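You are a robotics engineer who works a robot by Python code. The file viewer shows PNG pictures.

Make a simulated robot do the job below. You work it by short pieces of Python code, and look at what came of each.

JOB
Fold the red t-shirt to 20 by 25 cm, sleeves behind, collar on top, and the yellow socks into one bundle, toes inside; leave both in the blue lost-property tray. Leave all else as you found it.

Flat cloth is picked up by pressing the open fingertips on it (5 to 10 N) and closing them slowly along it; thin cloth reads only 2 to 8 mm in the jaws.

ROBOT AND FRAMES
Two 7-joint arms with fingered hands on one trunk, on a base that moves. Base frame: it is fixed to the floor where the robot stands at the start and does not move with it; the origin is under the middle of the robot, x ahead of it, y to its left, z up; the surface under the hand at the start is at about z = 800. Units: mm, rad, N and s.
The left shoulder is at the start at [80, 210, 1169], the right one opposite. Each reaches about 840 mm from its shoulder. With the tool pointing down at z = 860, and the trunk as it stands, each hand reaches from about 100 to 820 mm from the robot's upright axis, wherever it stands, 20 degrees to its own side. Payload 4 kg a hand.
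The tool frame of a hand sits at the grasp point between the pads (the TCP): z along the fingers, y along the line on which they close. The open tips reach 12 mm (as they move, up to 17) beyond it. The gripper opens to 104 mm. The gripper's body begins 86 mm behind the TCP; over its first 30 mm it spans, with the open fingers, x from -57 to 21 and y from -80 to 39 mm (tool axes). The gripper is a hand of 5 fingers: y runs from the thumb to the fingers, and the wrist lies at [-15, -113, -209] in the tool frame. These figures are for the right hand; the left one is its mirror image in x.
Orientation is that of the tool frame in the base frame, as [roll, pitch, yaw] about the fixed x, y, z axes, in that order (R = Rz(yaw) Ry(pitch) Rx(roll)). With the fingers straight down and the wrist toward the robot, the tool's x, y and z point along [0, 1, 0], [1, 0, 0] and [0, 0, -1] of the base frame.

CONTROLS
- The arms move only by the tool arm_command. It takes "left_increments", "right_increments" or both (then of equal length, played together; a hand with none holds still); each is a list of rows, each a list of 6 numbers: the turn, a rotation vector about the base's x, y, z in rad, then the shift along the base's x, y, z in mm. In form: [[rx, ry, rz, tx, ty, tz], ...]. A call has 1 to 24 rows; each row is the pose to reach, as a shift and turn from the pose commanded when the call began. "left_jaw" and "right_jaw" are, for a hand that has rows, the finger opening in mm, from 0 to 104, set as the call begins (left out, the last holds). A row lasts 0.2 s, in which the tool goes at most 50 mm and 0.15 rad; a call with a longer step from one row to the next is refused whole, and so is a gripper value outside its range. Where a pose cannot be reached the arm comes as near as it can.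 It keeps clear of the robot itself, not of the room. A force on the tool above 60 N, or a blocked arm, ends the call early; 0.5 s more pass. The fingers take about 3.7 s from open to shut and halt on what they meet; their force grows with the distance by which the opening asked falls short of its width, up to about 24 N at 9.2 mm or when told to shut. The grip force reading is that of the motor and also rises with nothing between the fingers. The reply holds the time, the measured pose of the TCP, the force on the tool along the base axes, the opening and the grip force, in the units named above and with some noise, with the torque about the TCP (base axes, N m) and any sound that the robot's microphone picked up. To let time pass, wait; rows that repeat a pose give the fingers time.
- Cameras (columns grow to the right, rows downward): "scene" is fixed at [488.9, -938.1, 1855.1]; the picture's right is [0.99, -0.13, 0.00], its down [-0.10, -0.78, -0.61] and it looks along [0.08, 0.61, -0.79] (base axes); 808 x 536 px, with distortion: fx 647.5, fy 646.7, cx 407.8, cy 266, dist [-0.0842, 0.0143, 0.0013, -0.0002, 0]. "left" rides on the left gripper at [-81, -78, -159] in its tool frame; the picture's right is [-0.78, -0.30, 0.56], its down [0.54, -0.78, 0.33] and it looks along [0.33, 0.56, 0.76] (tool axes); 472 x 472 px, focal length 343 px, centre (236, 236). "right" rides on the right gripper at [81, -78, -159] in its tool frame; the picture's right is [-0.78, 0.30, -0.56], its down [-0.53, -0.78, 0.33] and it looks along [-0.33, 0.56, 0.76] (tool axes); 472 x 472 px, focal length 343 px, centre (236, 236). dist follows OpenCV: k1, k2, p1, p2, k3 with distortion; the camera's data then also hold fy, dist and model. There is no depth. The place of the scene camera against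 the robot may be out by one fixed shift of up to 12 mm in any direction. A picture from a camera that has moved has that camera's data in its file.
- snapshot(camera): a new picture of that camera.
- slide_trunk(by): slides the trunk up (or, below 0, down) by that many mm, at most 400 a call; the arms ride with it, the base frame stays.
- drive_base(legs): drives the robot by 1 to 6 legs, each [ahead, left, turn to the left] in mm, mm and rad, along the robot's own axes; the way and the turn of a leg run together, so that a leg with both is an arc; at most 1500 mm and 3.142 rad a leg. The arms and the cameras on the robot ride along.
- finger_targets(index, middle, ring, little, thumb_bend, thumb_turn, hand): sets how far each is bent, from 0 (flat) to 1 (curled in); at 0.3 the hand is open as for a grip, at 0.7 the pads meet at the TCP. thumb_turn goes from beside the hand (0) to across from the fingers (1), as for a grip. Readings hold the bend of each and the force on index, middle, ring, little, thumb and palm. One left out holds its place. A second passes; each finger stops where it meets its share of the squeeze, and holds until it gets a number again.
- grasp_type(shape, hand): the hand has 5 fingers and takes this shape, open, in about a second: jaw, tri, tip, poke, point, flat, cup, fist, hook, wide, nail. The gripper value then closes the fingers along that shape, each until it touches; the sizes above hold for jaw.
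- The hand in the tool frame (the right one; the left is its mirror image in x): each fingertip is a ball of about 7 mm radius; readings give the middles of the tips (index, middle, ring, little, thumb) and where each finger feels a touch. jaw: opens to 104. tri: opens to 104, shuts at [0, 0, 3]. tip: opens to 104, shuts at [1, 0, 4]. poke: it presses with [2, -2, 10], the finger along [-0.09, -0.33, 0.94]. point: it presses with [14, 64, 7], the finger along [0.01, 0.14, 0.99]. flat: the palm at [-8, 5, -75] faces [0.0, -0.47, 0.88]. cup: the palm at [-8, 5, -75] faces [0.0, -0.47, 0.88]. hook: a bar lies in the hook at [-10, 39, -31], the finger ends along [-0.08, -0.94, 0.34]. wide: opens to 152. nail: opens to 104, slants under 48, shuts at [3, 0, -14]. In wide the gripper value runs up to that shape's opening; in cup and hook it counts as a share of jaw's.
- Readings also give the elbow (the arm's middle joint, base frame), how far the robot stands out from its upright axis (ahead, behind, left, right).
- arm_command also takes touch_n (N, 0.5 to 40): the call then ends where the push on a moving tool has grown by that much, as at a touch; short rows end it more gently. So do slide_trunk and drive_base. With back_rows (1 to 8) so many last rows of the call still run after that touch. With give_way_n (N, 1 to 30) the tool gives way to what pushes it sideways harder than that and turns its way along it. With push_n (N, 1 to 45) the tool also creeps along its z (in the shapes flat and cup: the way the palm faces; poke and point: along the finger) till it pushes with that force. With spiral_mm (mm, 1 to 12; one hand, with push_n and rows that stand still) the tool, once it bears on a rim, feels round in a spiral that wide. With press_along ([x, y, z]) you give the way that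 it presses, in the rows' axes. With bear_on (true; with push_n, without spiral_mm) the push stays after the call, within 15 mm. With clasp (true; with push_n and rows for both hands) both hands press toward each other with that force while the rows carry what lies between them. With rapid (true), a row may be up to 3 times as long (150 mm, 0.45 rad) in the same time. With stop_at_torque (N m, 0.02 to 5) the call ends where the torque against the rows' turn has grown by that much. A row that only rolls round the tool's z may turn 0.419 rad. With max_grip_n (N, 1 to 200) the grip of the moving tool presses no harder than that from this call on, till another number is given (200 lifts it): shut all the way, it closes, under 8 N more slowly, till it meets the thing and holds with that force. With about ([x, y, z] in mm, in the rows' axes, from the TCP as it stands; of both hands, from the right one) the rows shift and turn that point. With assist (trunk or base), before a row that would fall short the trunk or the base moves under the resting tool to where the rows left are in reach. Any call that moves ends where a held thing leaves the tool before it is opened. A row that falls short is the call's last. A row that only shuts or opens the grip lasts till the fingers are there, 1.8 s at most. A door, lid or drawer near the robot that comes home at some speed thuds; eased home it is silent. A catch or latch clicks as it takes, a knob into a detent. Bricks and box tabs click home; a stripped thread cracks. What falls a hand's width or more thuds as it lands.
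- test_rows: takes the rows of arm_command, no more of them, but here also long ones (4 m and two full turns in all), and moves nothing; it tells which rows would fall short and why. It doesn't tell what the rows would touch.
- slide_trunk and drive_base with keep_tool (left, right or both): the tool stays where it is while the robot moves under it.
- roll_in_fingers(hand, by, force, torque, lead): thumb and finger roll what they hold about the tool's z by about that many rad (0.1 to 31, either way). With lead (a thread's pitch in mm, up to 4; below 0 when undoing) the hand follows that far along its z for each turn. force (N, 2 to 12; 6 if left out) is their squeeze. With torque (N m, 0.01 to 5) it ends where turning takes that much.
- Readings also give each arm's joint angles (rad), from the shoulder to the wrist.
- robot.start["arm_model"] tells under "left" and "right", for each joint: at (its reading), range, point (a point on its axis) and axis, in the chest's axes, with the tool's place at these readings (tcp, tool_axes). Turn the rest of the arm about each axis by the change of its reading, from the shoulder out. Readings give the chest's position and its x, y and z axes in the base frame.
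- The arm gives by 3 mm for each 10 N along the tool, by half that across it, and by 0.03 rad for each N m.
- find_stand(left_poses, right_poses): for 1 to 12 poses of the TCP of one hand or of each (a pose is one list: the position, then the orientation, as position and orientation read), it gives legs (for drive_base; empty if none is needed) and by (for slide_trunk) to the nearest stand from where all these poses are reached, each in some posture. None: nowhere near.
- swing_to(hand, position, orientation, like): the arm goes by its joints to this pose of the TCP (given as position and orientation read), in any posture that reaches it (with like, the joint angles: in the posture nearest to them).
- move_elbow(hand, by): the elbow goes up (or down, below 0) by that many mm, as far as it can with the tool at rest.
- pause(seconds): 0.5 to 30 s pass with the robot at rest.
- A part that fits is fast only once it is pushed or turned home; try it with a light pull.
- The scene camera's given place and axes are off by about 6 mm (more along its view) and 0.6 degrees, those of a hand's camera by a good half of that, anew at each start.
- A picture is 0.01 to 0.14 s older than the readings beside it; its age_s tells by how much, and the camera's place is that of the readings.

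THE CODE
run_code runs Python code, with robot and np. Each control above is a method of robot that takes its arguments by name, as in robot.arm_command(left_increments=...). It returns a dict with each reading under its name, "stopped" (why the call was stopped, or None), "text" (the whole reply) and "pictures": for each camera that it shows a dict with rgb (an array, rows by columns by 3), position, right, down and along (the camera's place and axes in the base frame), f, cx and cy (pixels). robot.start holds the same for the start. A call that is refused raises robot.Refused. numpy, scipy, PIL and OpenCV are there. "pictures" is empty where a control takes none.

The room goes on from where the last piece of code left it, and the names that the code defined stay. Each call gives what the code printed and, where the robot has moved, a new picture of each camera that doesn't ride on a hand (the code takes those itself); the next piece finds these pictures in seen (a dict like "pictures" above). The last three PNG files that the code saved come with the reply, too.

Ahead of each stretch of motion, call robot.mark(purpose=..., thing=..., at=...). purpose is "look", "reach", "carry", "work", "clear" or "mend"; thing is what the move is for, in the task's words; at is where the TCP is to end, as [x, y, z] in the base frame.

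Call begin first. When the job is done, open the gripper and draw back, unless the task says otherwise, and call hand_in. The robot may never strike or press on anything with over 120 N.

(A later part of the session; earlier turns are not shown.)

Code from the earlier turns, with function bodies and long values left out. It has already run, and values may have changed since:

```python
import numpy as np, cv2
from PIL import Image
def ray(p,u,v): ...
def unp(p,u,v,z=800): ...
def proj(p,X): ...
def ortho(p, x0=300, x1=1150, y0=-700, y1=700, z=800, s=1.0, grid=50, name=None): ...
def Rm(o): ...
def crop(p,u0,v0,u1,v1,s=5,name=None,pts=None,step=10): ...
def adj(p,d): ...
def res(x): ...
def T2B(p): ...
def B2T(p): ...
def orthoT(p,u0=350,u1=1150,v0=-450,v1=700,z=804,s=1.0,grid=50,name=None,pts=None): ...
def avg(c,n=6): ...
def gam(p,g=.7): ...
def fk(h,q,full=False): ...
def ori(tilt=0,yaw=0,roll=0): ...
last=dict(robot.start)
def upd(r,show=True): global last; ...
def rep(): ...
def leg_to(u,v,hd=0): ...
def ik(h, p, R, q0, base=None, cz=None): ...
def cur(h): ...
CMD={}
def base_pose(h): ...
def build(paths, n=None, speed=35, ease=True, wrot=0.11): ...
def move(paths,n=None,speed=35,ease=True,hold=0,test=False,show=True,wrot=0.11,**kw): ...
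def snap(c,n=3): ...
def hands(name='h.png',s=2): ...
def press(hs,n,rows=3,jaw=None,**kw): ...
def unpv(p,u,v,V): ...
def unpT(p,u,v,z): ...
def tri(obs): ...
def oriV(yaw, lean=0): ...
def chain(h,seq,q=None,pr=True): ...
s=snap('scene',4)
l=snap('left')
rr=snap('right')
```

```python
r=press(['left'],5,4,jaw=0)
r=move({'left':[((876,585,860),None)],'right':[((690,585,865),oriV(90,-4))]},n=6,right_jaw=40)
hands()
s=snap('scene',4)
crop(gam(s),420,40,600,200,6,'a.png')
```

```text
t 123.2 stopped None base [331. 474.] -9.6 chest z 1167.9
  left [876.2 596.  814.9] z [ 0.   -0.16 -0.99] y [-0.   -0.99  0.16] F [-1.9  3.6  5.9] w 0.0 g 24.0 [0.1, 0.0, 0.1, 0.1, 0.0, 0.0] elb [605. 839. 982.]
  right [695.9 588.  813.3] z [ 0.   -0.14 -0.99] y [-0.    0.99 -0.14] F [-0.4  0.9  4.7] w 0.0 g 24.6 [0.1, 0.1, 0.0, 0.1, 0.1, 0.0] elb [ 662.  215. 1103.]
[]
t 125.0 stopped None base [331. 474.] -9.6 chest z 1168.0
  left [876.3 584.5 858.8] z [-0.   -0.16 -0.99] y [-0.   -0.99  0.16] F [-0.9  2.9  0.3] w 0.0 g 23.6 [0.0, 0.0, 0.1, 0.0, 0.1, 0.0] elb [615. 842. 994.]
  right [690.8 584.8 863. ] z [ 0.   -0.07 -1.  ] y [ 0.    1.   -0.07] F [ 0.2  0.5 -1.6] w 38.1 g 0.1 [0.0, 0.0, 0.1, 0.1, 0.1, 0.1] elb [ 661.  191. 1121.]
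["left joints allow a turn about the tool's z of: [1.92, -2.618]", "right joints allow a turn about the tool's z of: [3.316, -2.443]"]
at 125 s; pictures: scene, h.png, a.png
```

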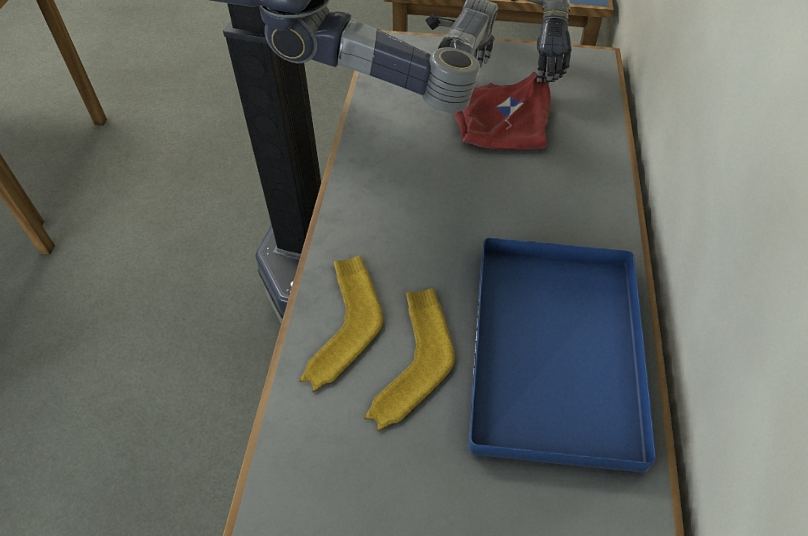

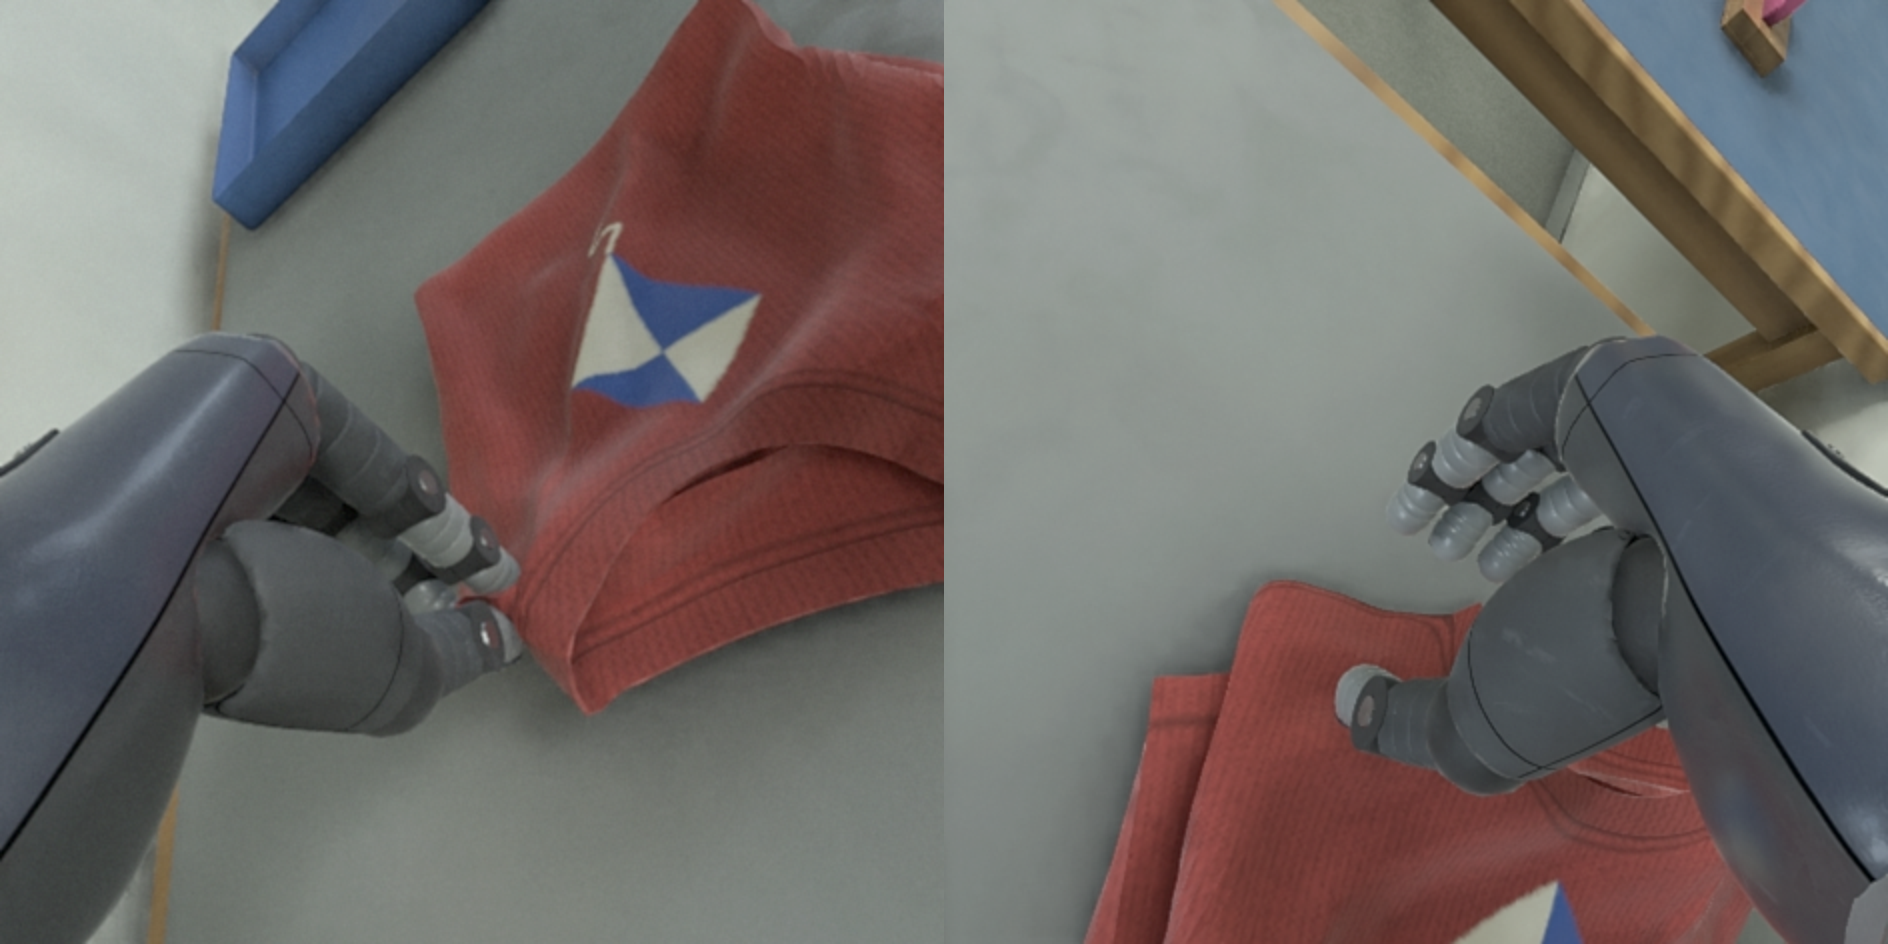

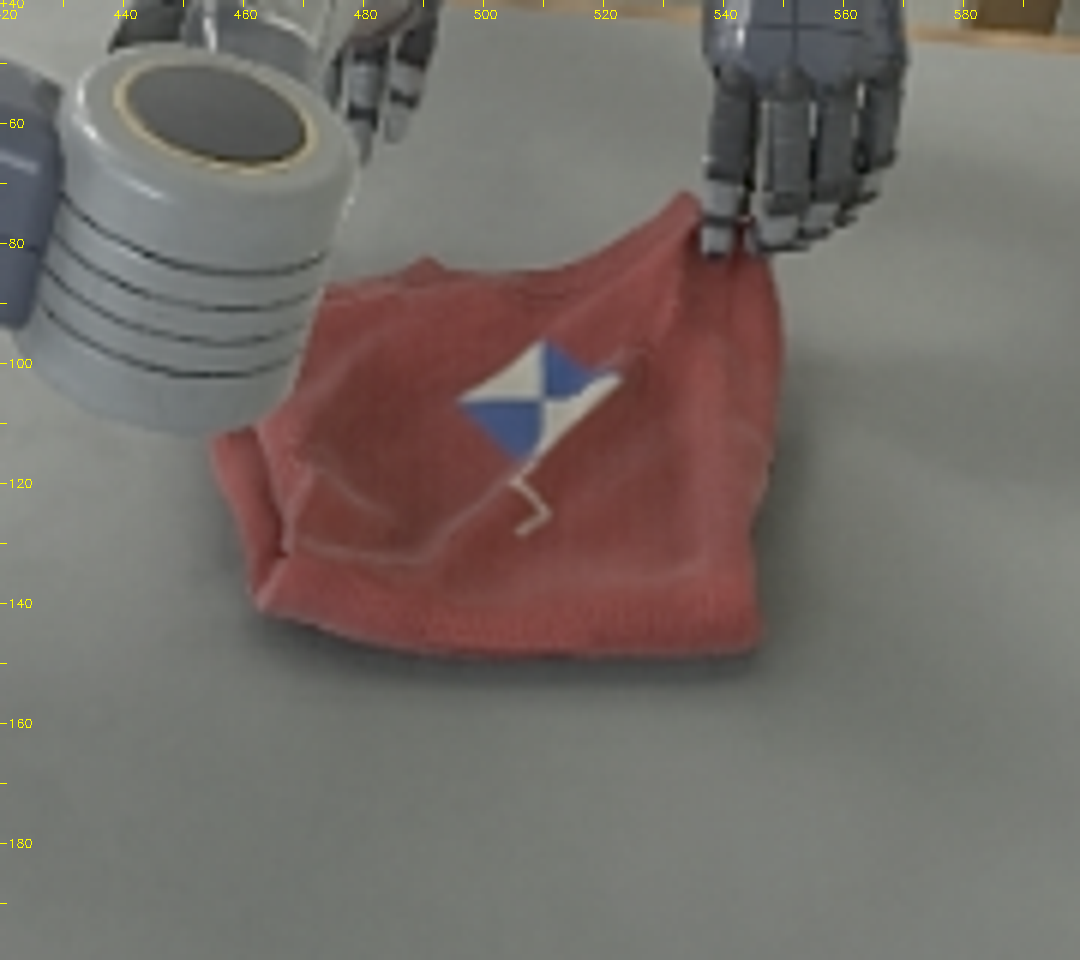

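```python
robot.mark(purpose='mend',thing='red t-shirt',at=list(T2B([876,125,850])))
pa={'left':[((876,520,930),oriV(-90,-4)),((876,440,1020),oriV(-90,4))],'right':[((650,480,910),oriV(50,0)),((640,330,920),oriV(0,0))]}
move(pa,speed=24,test=True,wrot=.125)
r=move(pa,speed=24,wrot=.125)
s=snap('scene',3);a=crop(gam(s),400,0,620,240,4)
r=upd(robot.drive_base(legs=[leg_to(331,310,-9.6)]));CMD.clear()
s=snap('scene',3);b=crop(gam(s),400,0,620,240,4)
Image.fromarray(np.hstack([a,b])).save('a.png')
hands()
```

```text
15 rows: every row is in reach
left fingertips at the last pose, as now bent (base frame): [[952.0, 201.0, 1013.0], [971.0, 199.0, 1014.0], [986.0, 197.0, 1017.0], [1000.0, 191.0, 1030.0], [962.0, 213.0, 1015.0]]
right fingertips at the last pose, as now bent (base frame): [[731.0, 156.0, 914.0], [727.0, 140.0, 914.0], [723.0, 124.0, 918.0], [720.0, 108.0, 930.0], [676.0, 164.0, 915.0]]
t 129.0 stopped None base [331. 474.] -9.6 chest z 1167.9
  left [ 876.6  438.4 1018.6] z [ 0.    0.07 -1.  ] y [-0.   -1.   -0.07] F [-1.   1.9 -0.3] w 0.0 g 23.9 [0.0, 0.0, 0.0, 0.0, 0.1, 0.0] elb [ 724.  759. 1118.]
  right [640.9 328.7 918.1] z [ 0. -0. -1.] y [1. 0. 0.] F [ 0.4  1.3 -1.5] w 38.1 g 0.0 [0.1, 0.0, 0.0, 0.0, 0.1, 0.1] elb [ 548.   15. 1130.]
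["left joints allow a turn about the tool's z of: [1.047, -3.142]", "right joints allow a turn about the tool's z of: [1.222, -0.873]"]
t 130.9 stopped None base [325. 305.] -9.7 chest z 1167.9
  left [ 876.6  269.3 1018.2] z [-0.    0.08 -1.  ] y [-0.   -1.   -0.08] F [0.4 0.9 0.2] w 0.0 g 24.0 [0.0, 0.0, 0.1, 0.0, 0.0, 0.0] elb [ 724.  590. 1119.]
  right [641.3 160.  917.8] z [ 0. -0. -1.] y [1. 0. 0.] F [-1.1  1.5  0.4] w 38.1 g 0.1 [0.1, 0.0, 0.0, 0.0, 0.0, 0.0] elb [ 549. -152. 1130.]
at 131 s; pictures: scene, a.png, h.png
```

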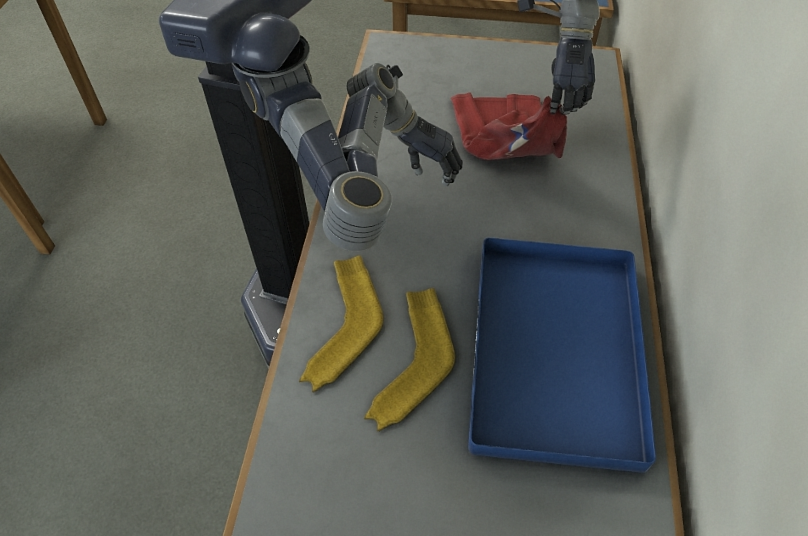

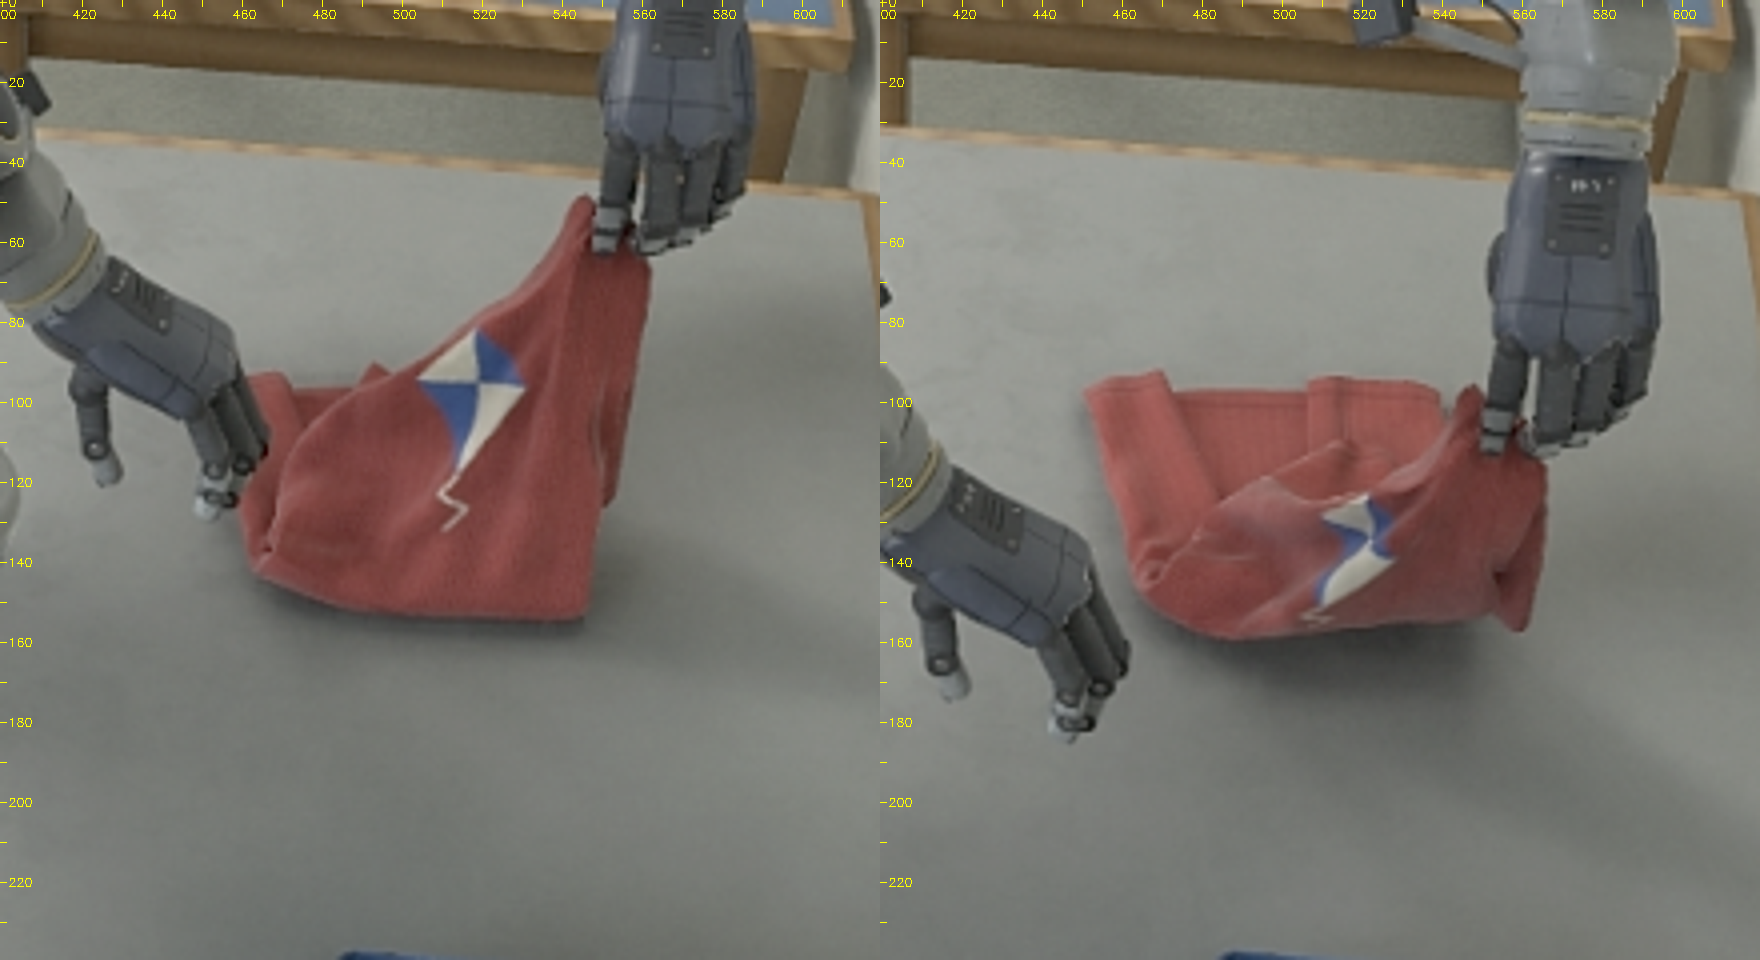

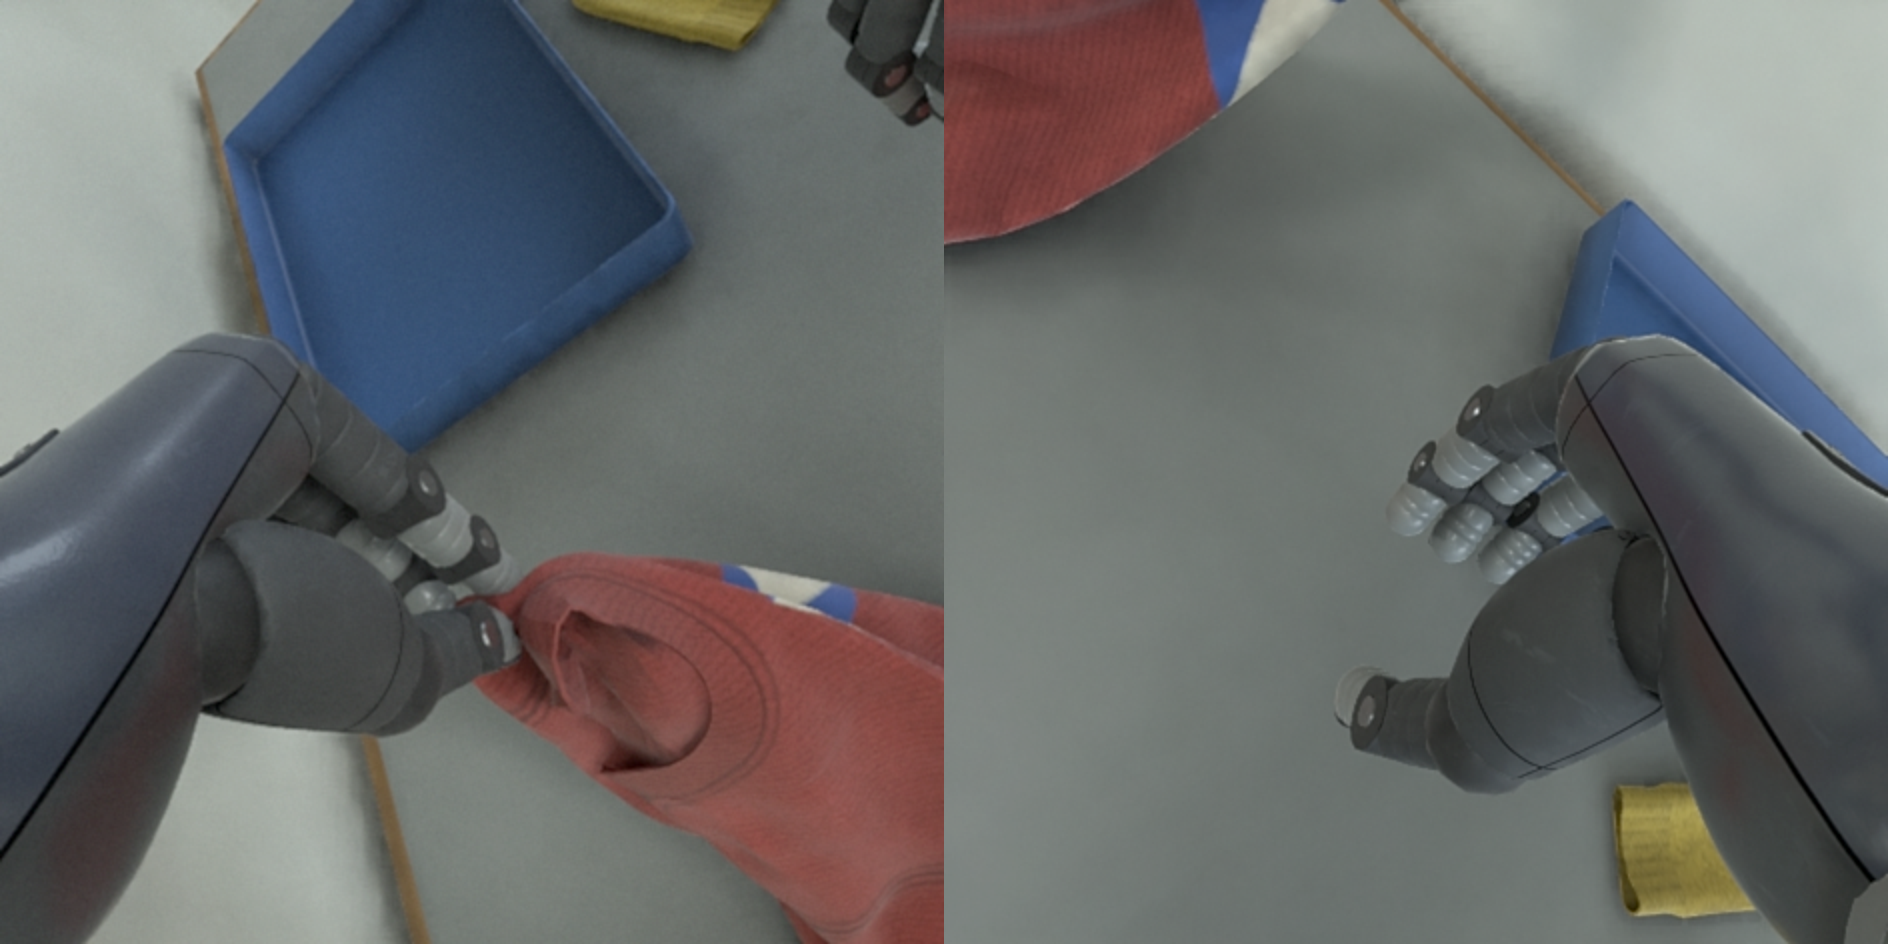

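```python
pa={'left':[((874,190,935),oriV(-90,16)),((872,125,852),oriV(-90,28))]}
move(pa,speed=20,test=True)
r=move(pa,speed=20)
hands()
s=snap('scene',4)
a=crop(gam(s),420,20,640,260,4);b=orthoT(gam(s),600,1050,60,660,z=812,s=1.6)
Image.fromarray(np.hstack([a,b])).save('a.png')
```

```text
14 rows: every row is in reach
left fingertips at the last pose, as now bent (base frame): [[870.0, -97.0, 845.0], [888.0, -100.0, 847.0], [903.0, -104.0, 851.0], [916.0, -115.0, 862.0], [879.0, -88.0, 853.0]]
t 134.3 stopped None base [325. 305.] -9.6 chest z 1167.8
  left [871.8 125.7 851.8] z [ 0.    0.46 -0.89] y [-0.   -0.89 -0.46] F [-2.  -0.2  3.1] w 0.0 g 24.3 [0.1, 0.0, 0.1, 0.1, 0.1, 0.0] elb [ 706.  372. 1109.]
  right [641.1 160.5 917.9] z [ 0. -0. -1.] y [1. 0. 0.] F [-1.3  1.   0. ] w 38.1 g 0.1 [0.1, 0.0, 0.1, 0.0, 0.0, 0.0] elb [ 549. -152. 1130.]
["left joints allow a turn about the tool's z of: [0.0, -1.745]"]
at 134 s; pictures: scene, h.png, a.png
```

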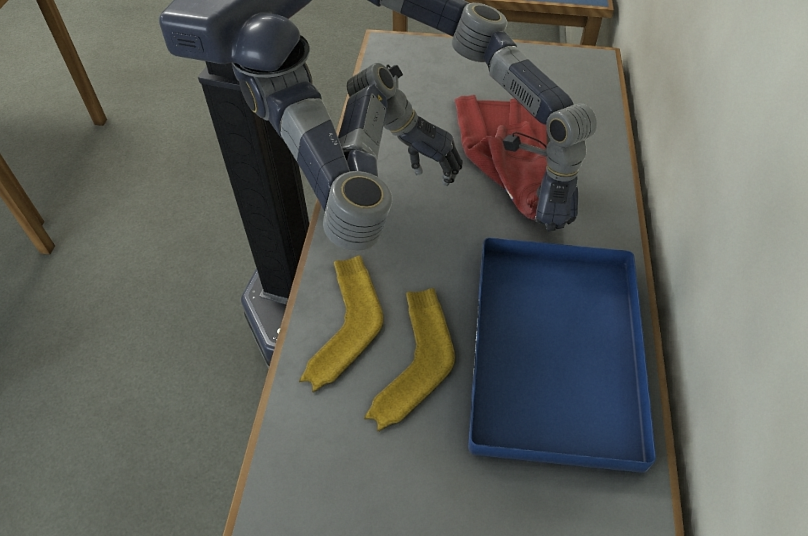

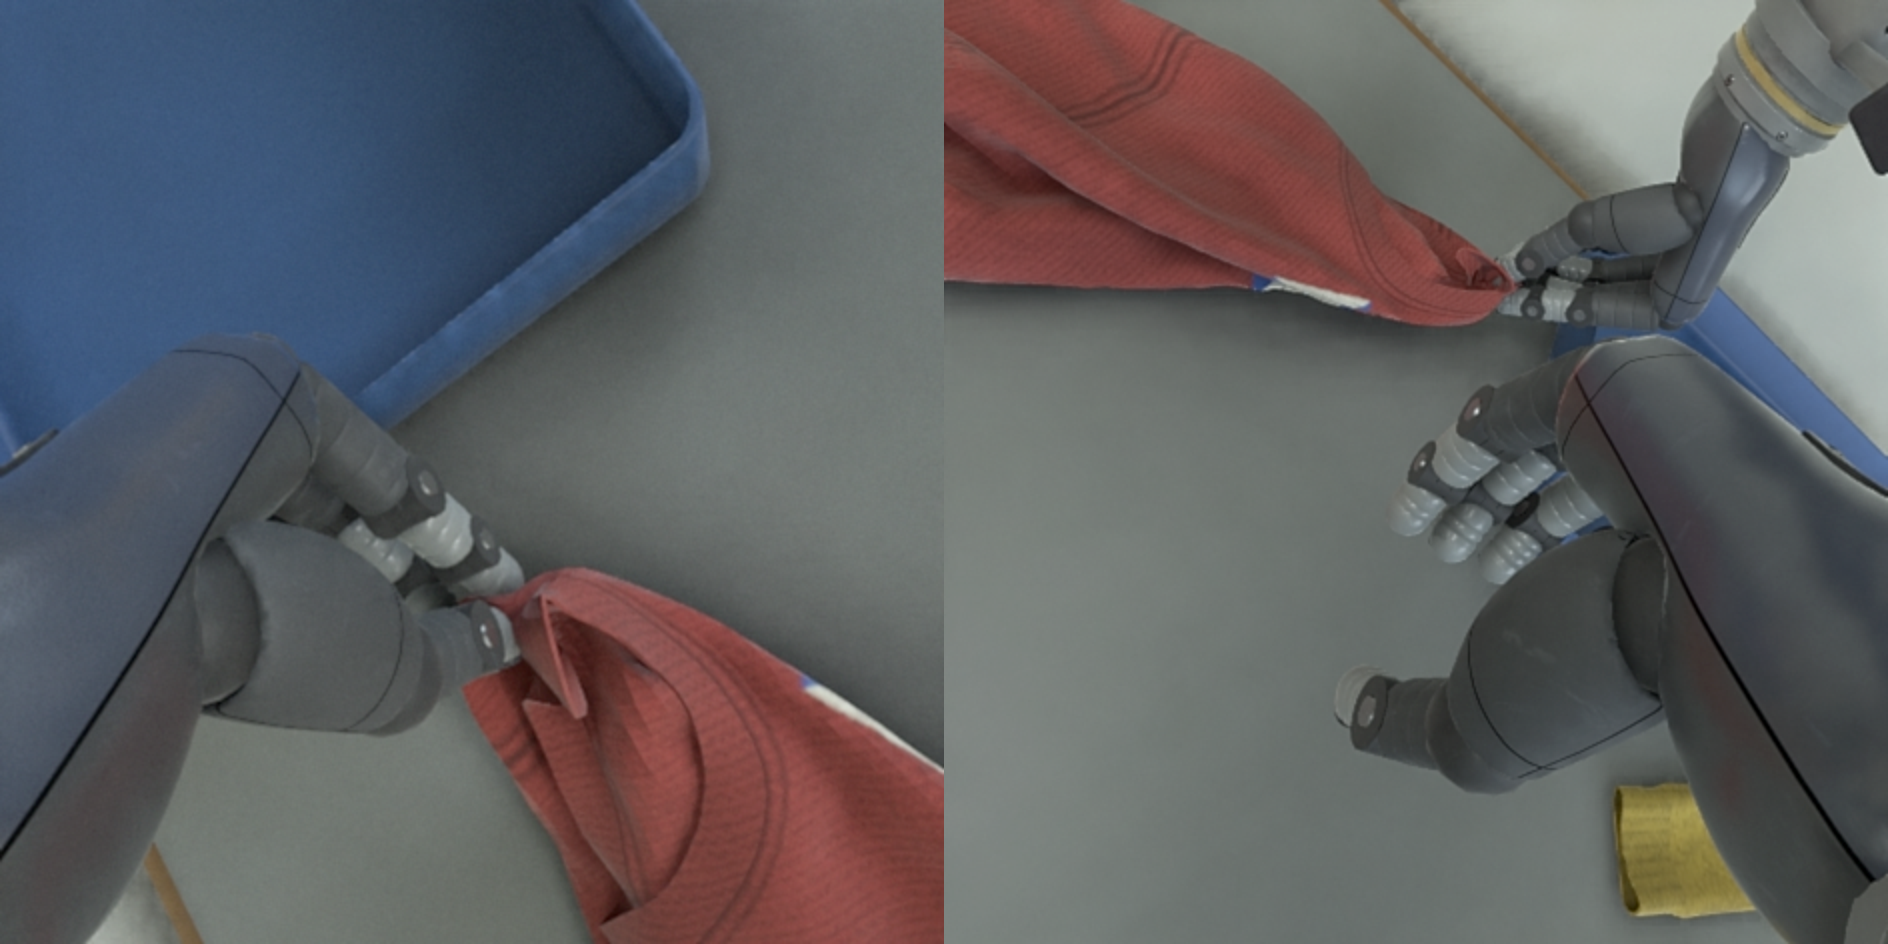

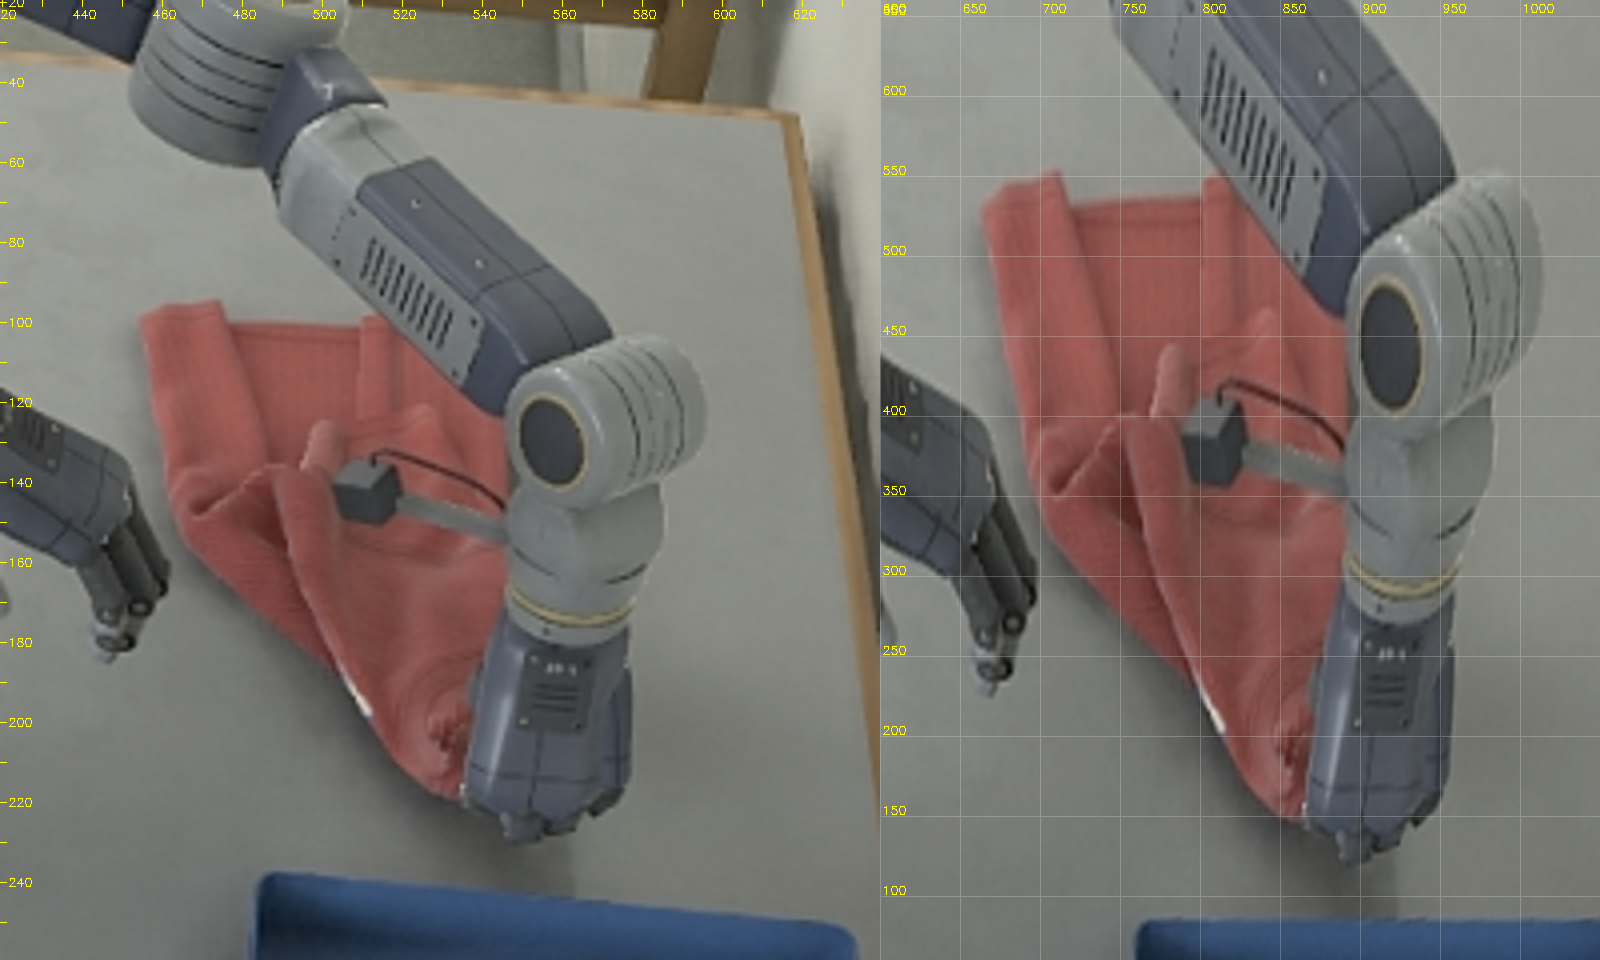

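```python
r=move({'left':[((872,122,848),None)]},n=4,ease=False,left_jaw=40,show=False)
pa={'left':[((872,125,900),oriV(-85,20)),((860,330,930),oriV(-45,5)),((860,530,900),oriV(0,0))]}
move(pa,speed=32,test=True,wrot=.125)
r=move(pa,speed=32,wrot=.125)
hands()
s=snap('scene',6)
a=crop(gam(s),420,20,640,260,4);b=orthoT(gam(s),600,1050,60,660,z=812,s=1.6)
Image.fromarray(np.hstack([a,b])).save('a.png')
```

```text
["left joints allow a turn about the tool's z of: [0.0, -1.745]"]
17 rows: every row is in reach
left fingertips at the last pose, as now bent (base frame): [[992.0, 285.0, 896.0], [995.0, 302.0, 896.0], [1000.0, 318.0, 900.0], [1006.0, 332.0, 912.0], [939.0, 305.0, 897.0]]
t 140.7 stopped None base [325. 305.] -9.6 chest z 1168.0
  left [860.5 531.7 900.5] z [-0.  0. -1.] y [ 1. -0. -0.] F [ 0.8  2.6 -1.3] w 40.0 g 0.1 [0.0, 0.0, 0.0, 0.0, 0.0, 0.0] elb [ 539.  750. 1031.]
  right [641.3 161.8 918.1] z [ 0. -0. -1.] y [1. 0. 0.] F [-1.2  0.2 -1. ] w 38.1 g 0.1 [0.0, 0.0, 0.0, 0.1, 0.0, 0.1] elb [ 549. -152. 1130.]
["left joints allow a turn about the tool's z of: [3.491, -2.269]"]
at 141 s; pictures: scene, h.png, a.png
```

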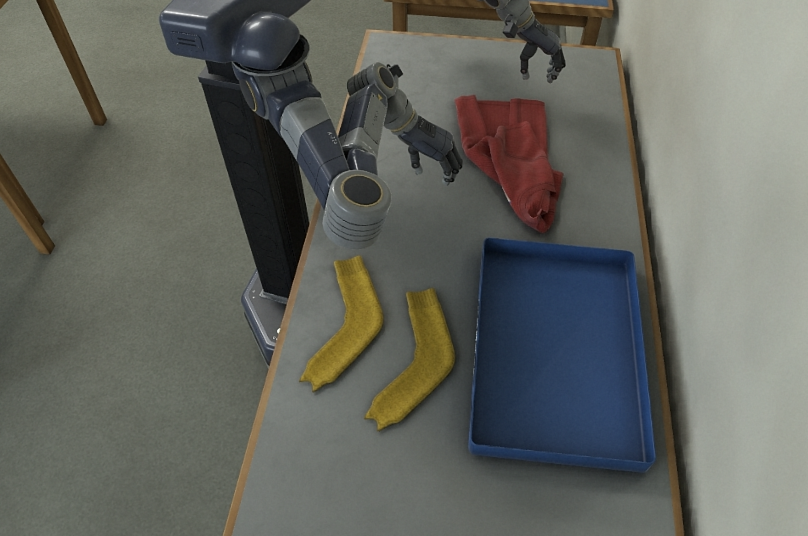

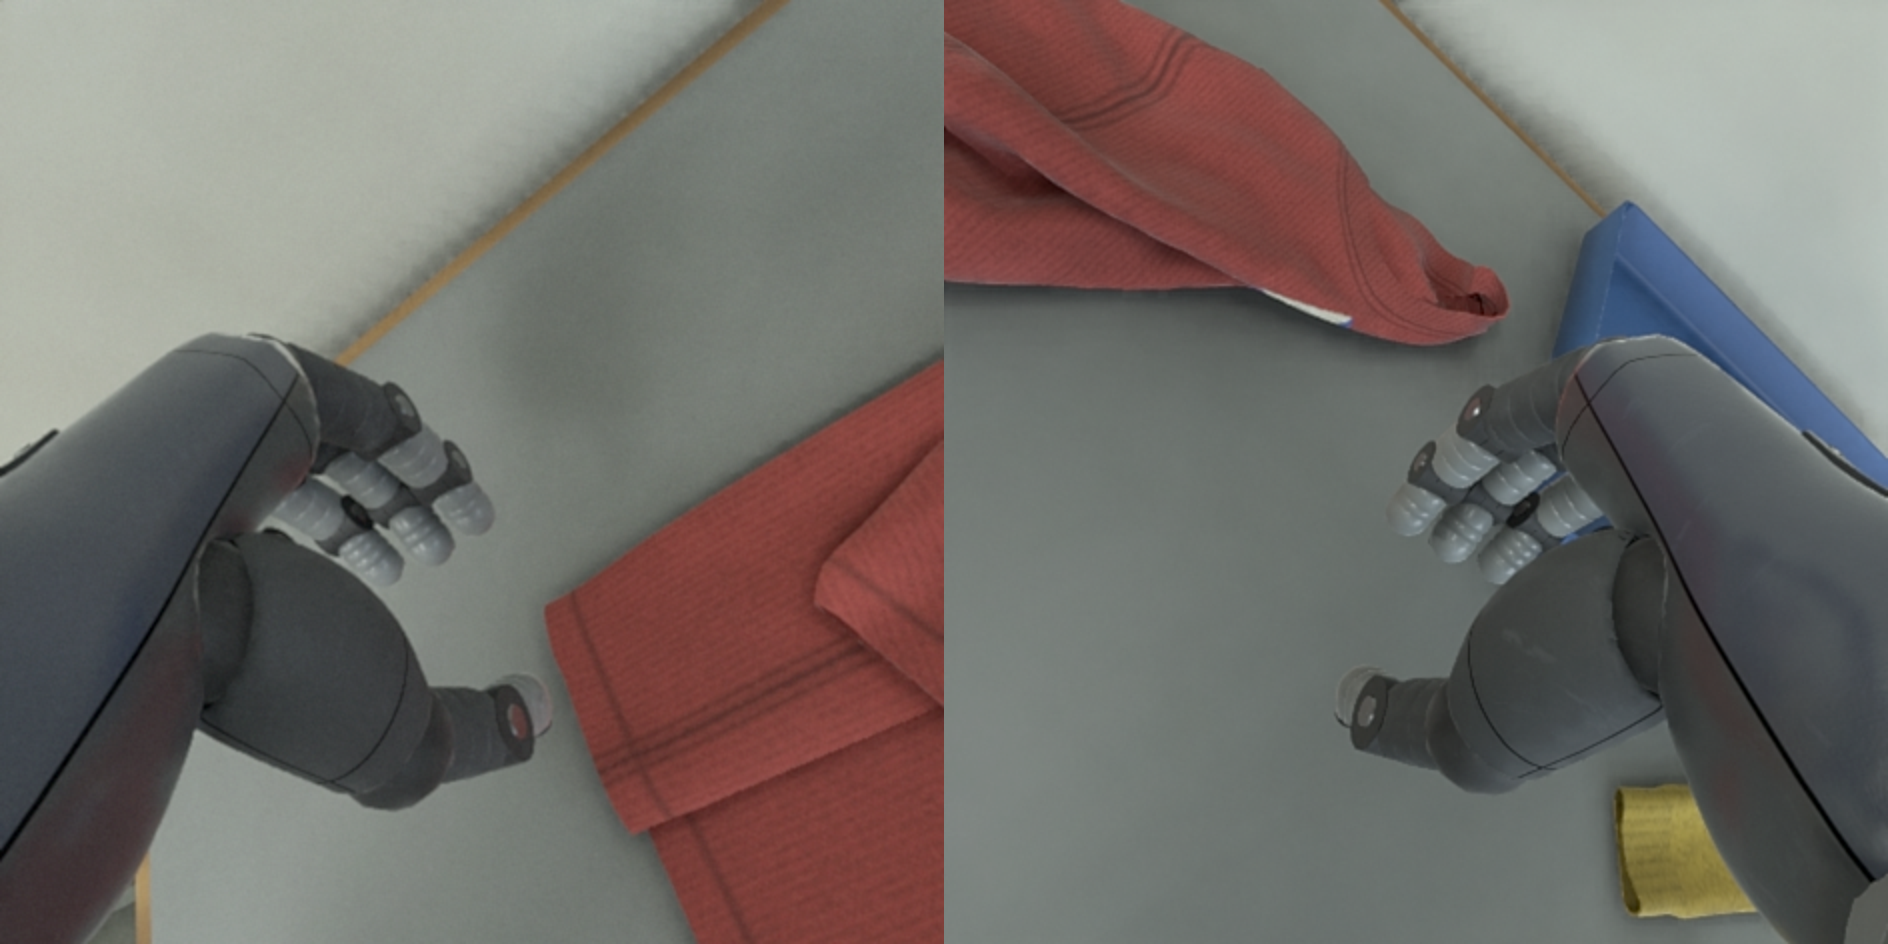

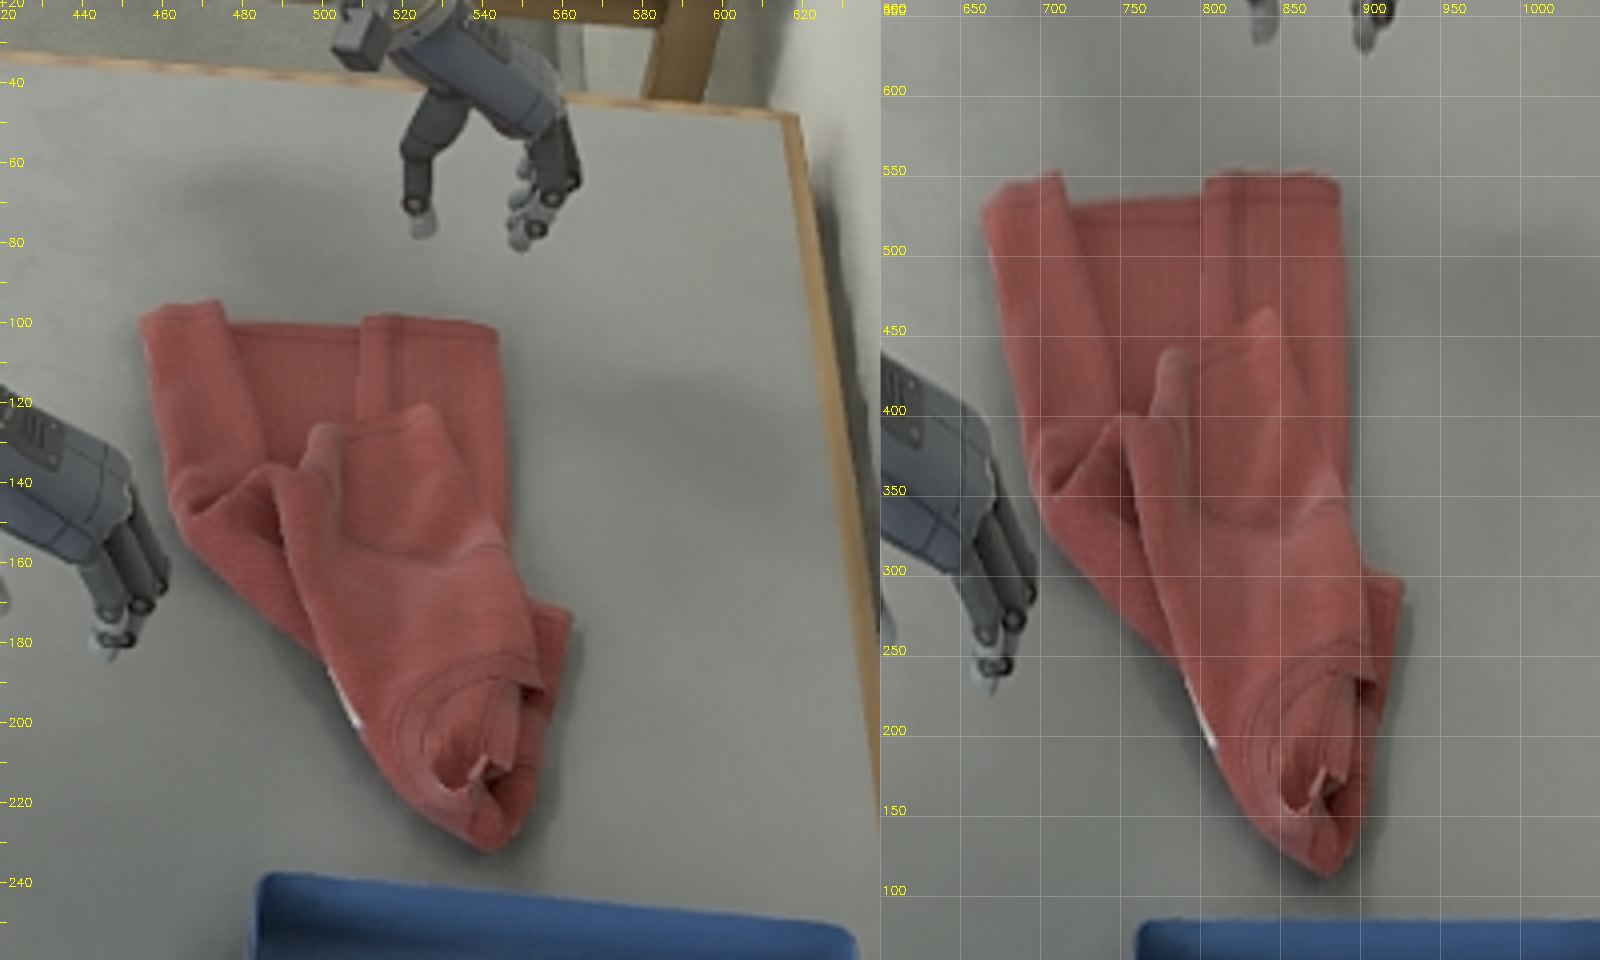

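```python
pa={'right':[((885,185,905),ori(0,0))]}
move(pa,speed=32,test=True)
r=move(pa,speed=32)
rr=snap('right',6);s=snap('scene',3)
a=np.array(Image.fromarray(gam(rr)['rgb']).resize((1000,1000),Image.BICUBIC));b=orthoT(gam(rr),780,980,90,340,z=810,s=4,grid=20)
Image.fromarray(np.hstack([a,b])).save('a.png')
```

```text
10 rows: every row is in reach
right fingertips at the last pose, as now bent (base frame): [[930.0, -46.0, 901.0], [926.0, -62.0, 901.0], [923.0, -78.0, 905.0], [920.0, -94.0, 917.0], [876.0, -38.0, 902.0]]
t 143.8 stopped None base [325. 305.] -9.6 chest z 1167.4
  left [860.6 532.1 900.5] z [-0.  0. -1.] y [ 1. -0. -0.] F [0.1 0.8 0.1] w 40.0 g 0.1 [0.0, 0.1, 0.0, 0.1, 0.1, 0.0] elb [ 539.  751. 1031.]
  right [884.7 184.2 904.5] z [ 0. -0. -1.] y [1. 0. 0.] F [-1.2  1.8 -0.3] w 38.1 g 0.1 [0.0, 0.1, 0.0, 0.0, 0.0, 0.1] elb [ 613.  -88. 1134.]
["right joints allow a turn about the tool's z of: [2.094, -2.269]"]
at 144 s; pictures: scene, a.png
```

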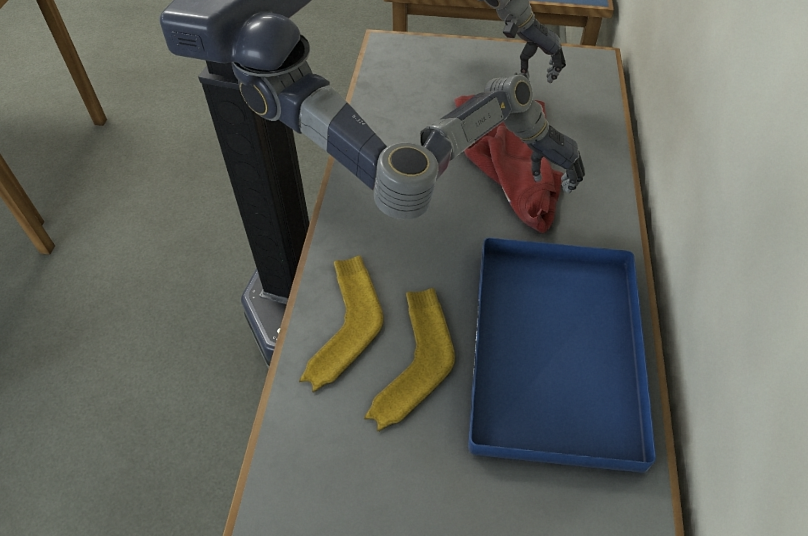

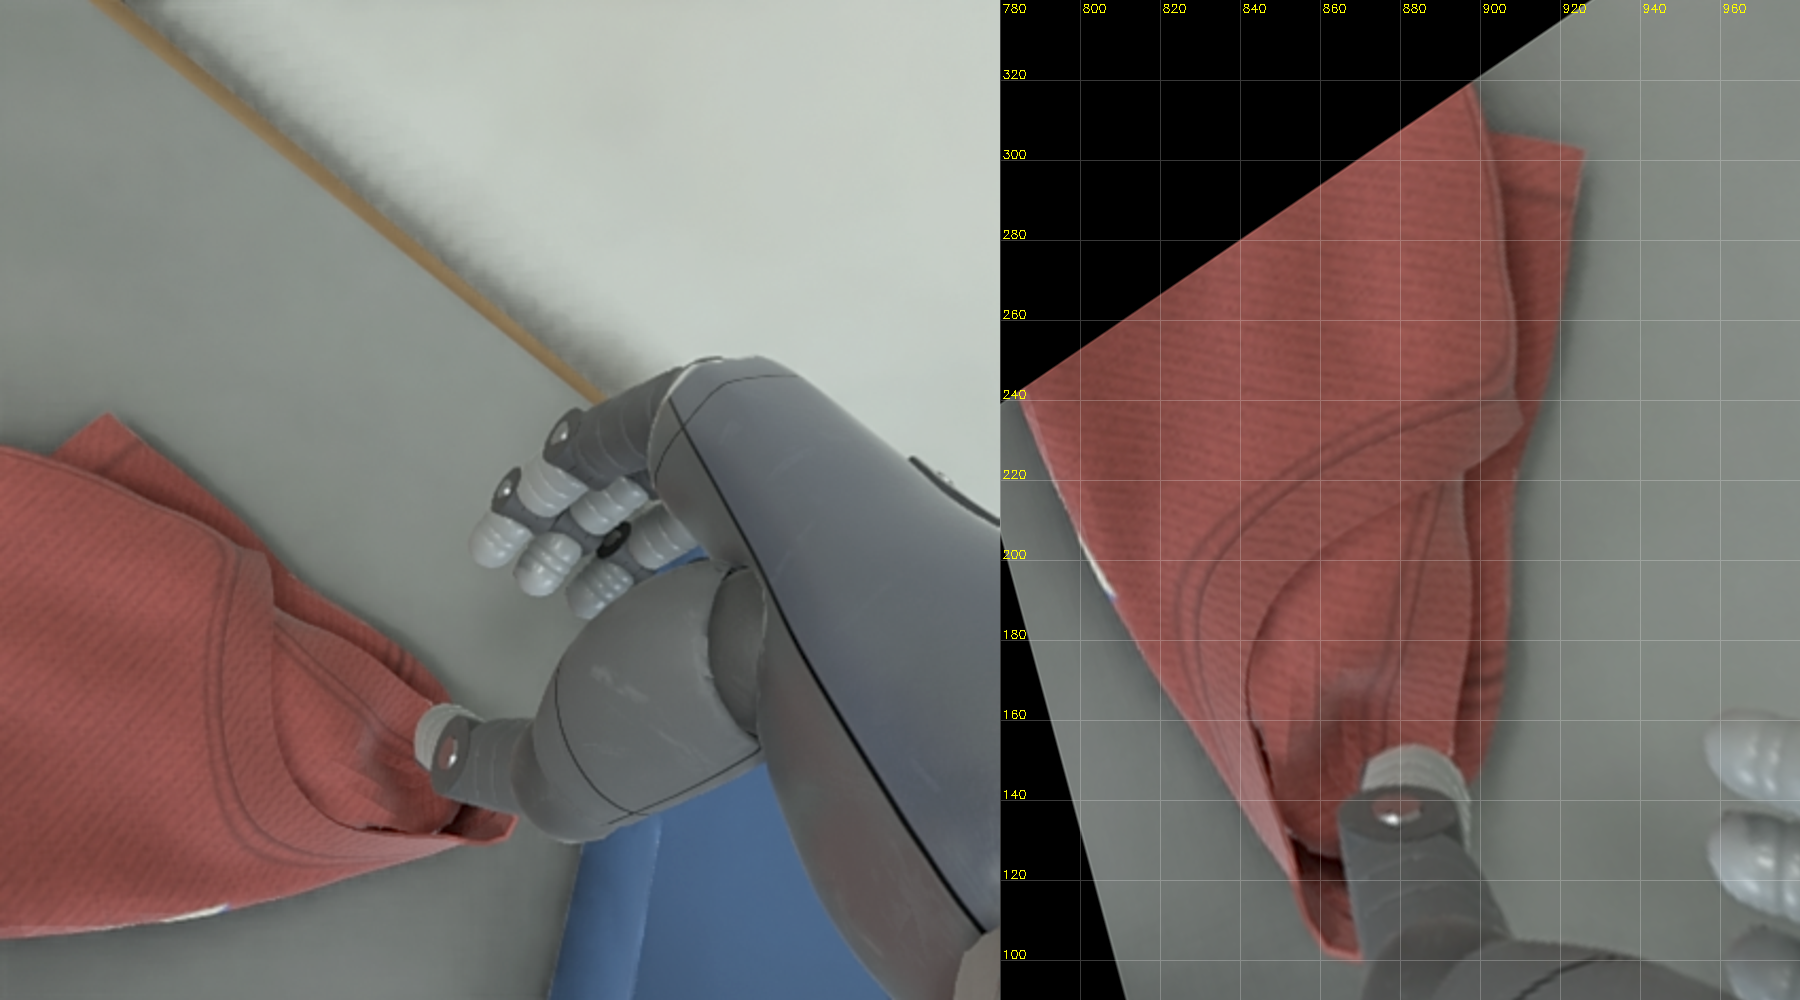

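```python
l=snap('left',4)
a=orthoT(gam(l),780,980,400,600,z=807,s=4,grid=20)
robot.mark(purpose='mend',thing='red t-shirt',at=list(T2B([911,272,814])))
pa={'right':[((908,255,885),ori(0,65)),((911,272,848),ori(0,82))],'left':[((853,524,870),None),((851,522,848),None)]}
move(pa,speed=32,test=True,wrot=.125)
r=move(pa,speed=32,wrot=.125,left_jaw=42,right_jaw=34)
rr=snap('right',4)
b=orthoT(gam(rr),820,1020,180,380,z=805,s=4,grid=20,pts=[(908,248),(909,297),(926,294)])
Image.fromarray(np.hstack([a,b])).save('a.png')
hands()
```

```text
14 rows: every row is in reach
left fingertips at the last pose, as now bent (base frame): [[981.0, 280.0, 844.0], [984.0, 296.0, 844.0], [990.0, 313.0, 848.0], [995.0, 327.0, 860.0], [928.0, 300.0, 845.0]]
right fingertips at the last pose, as now bent (base frame): [[955.0, 60.0, 844.0], [970.0, 53.0, 844.0], [986.0, 48.0, 848.0], [1001.0, 43.0, 860.0], [939.0, 7.0, 845.0]]
t 147.7 stopped None base [325. 305.] -9.6 chest z 1167.9
  left [851.6 523.7 847.9] z [-0.  0. -1.] y [ 1. -0. -0.] F [-0.6  0.   0.7] w 40.9 g 0.0 [0.1, 0.0, 0.0, 0.1, 0.0, 0.1] elb [ 520.  741. 1005.]
  right [911.3 270.7 847.8] z [-0.  0. -1.] y [0.14 0.99 0.  ] F [ 0.1 -1.   1.3] w 33.3 g 0.2 [0.0, 0.1, 0.0, 0.0, 0.0, 0.0] elb [ 646.    6. 1077.]
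["left joints allow a turn about the tool's z of: [3.491, -2.269]", "right joints allow a turn about the tool's z of: [2.793, -0.349]"]
at 148 s; pictures: scene, a.png, h.png
```

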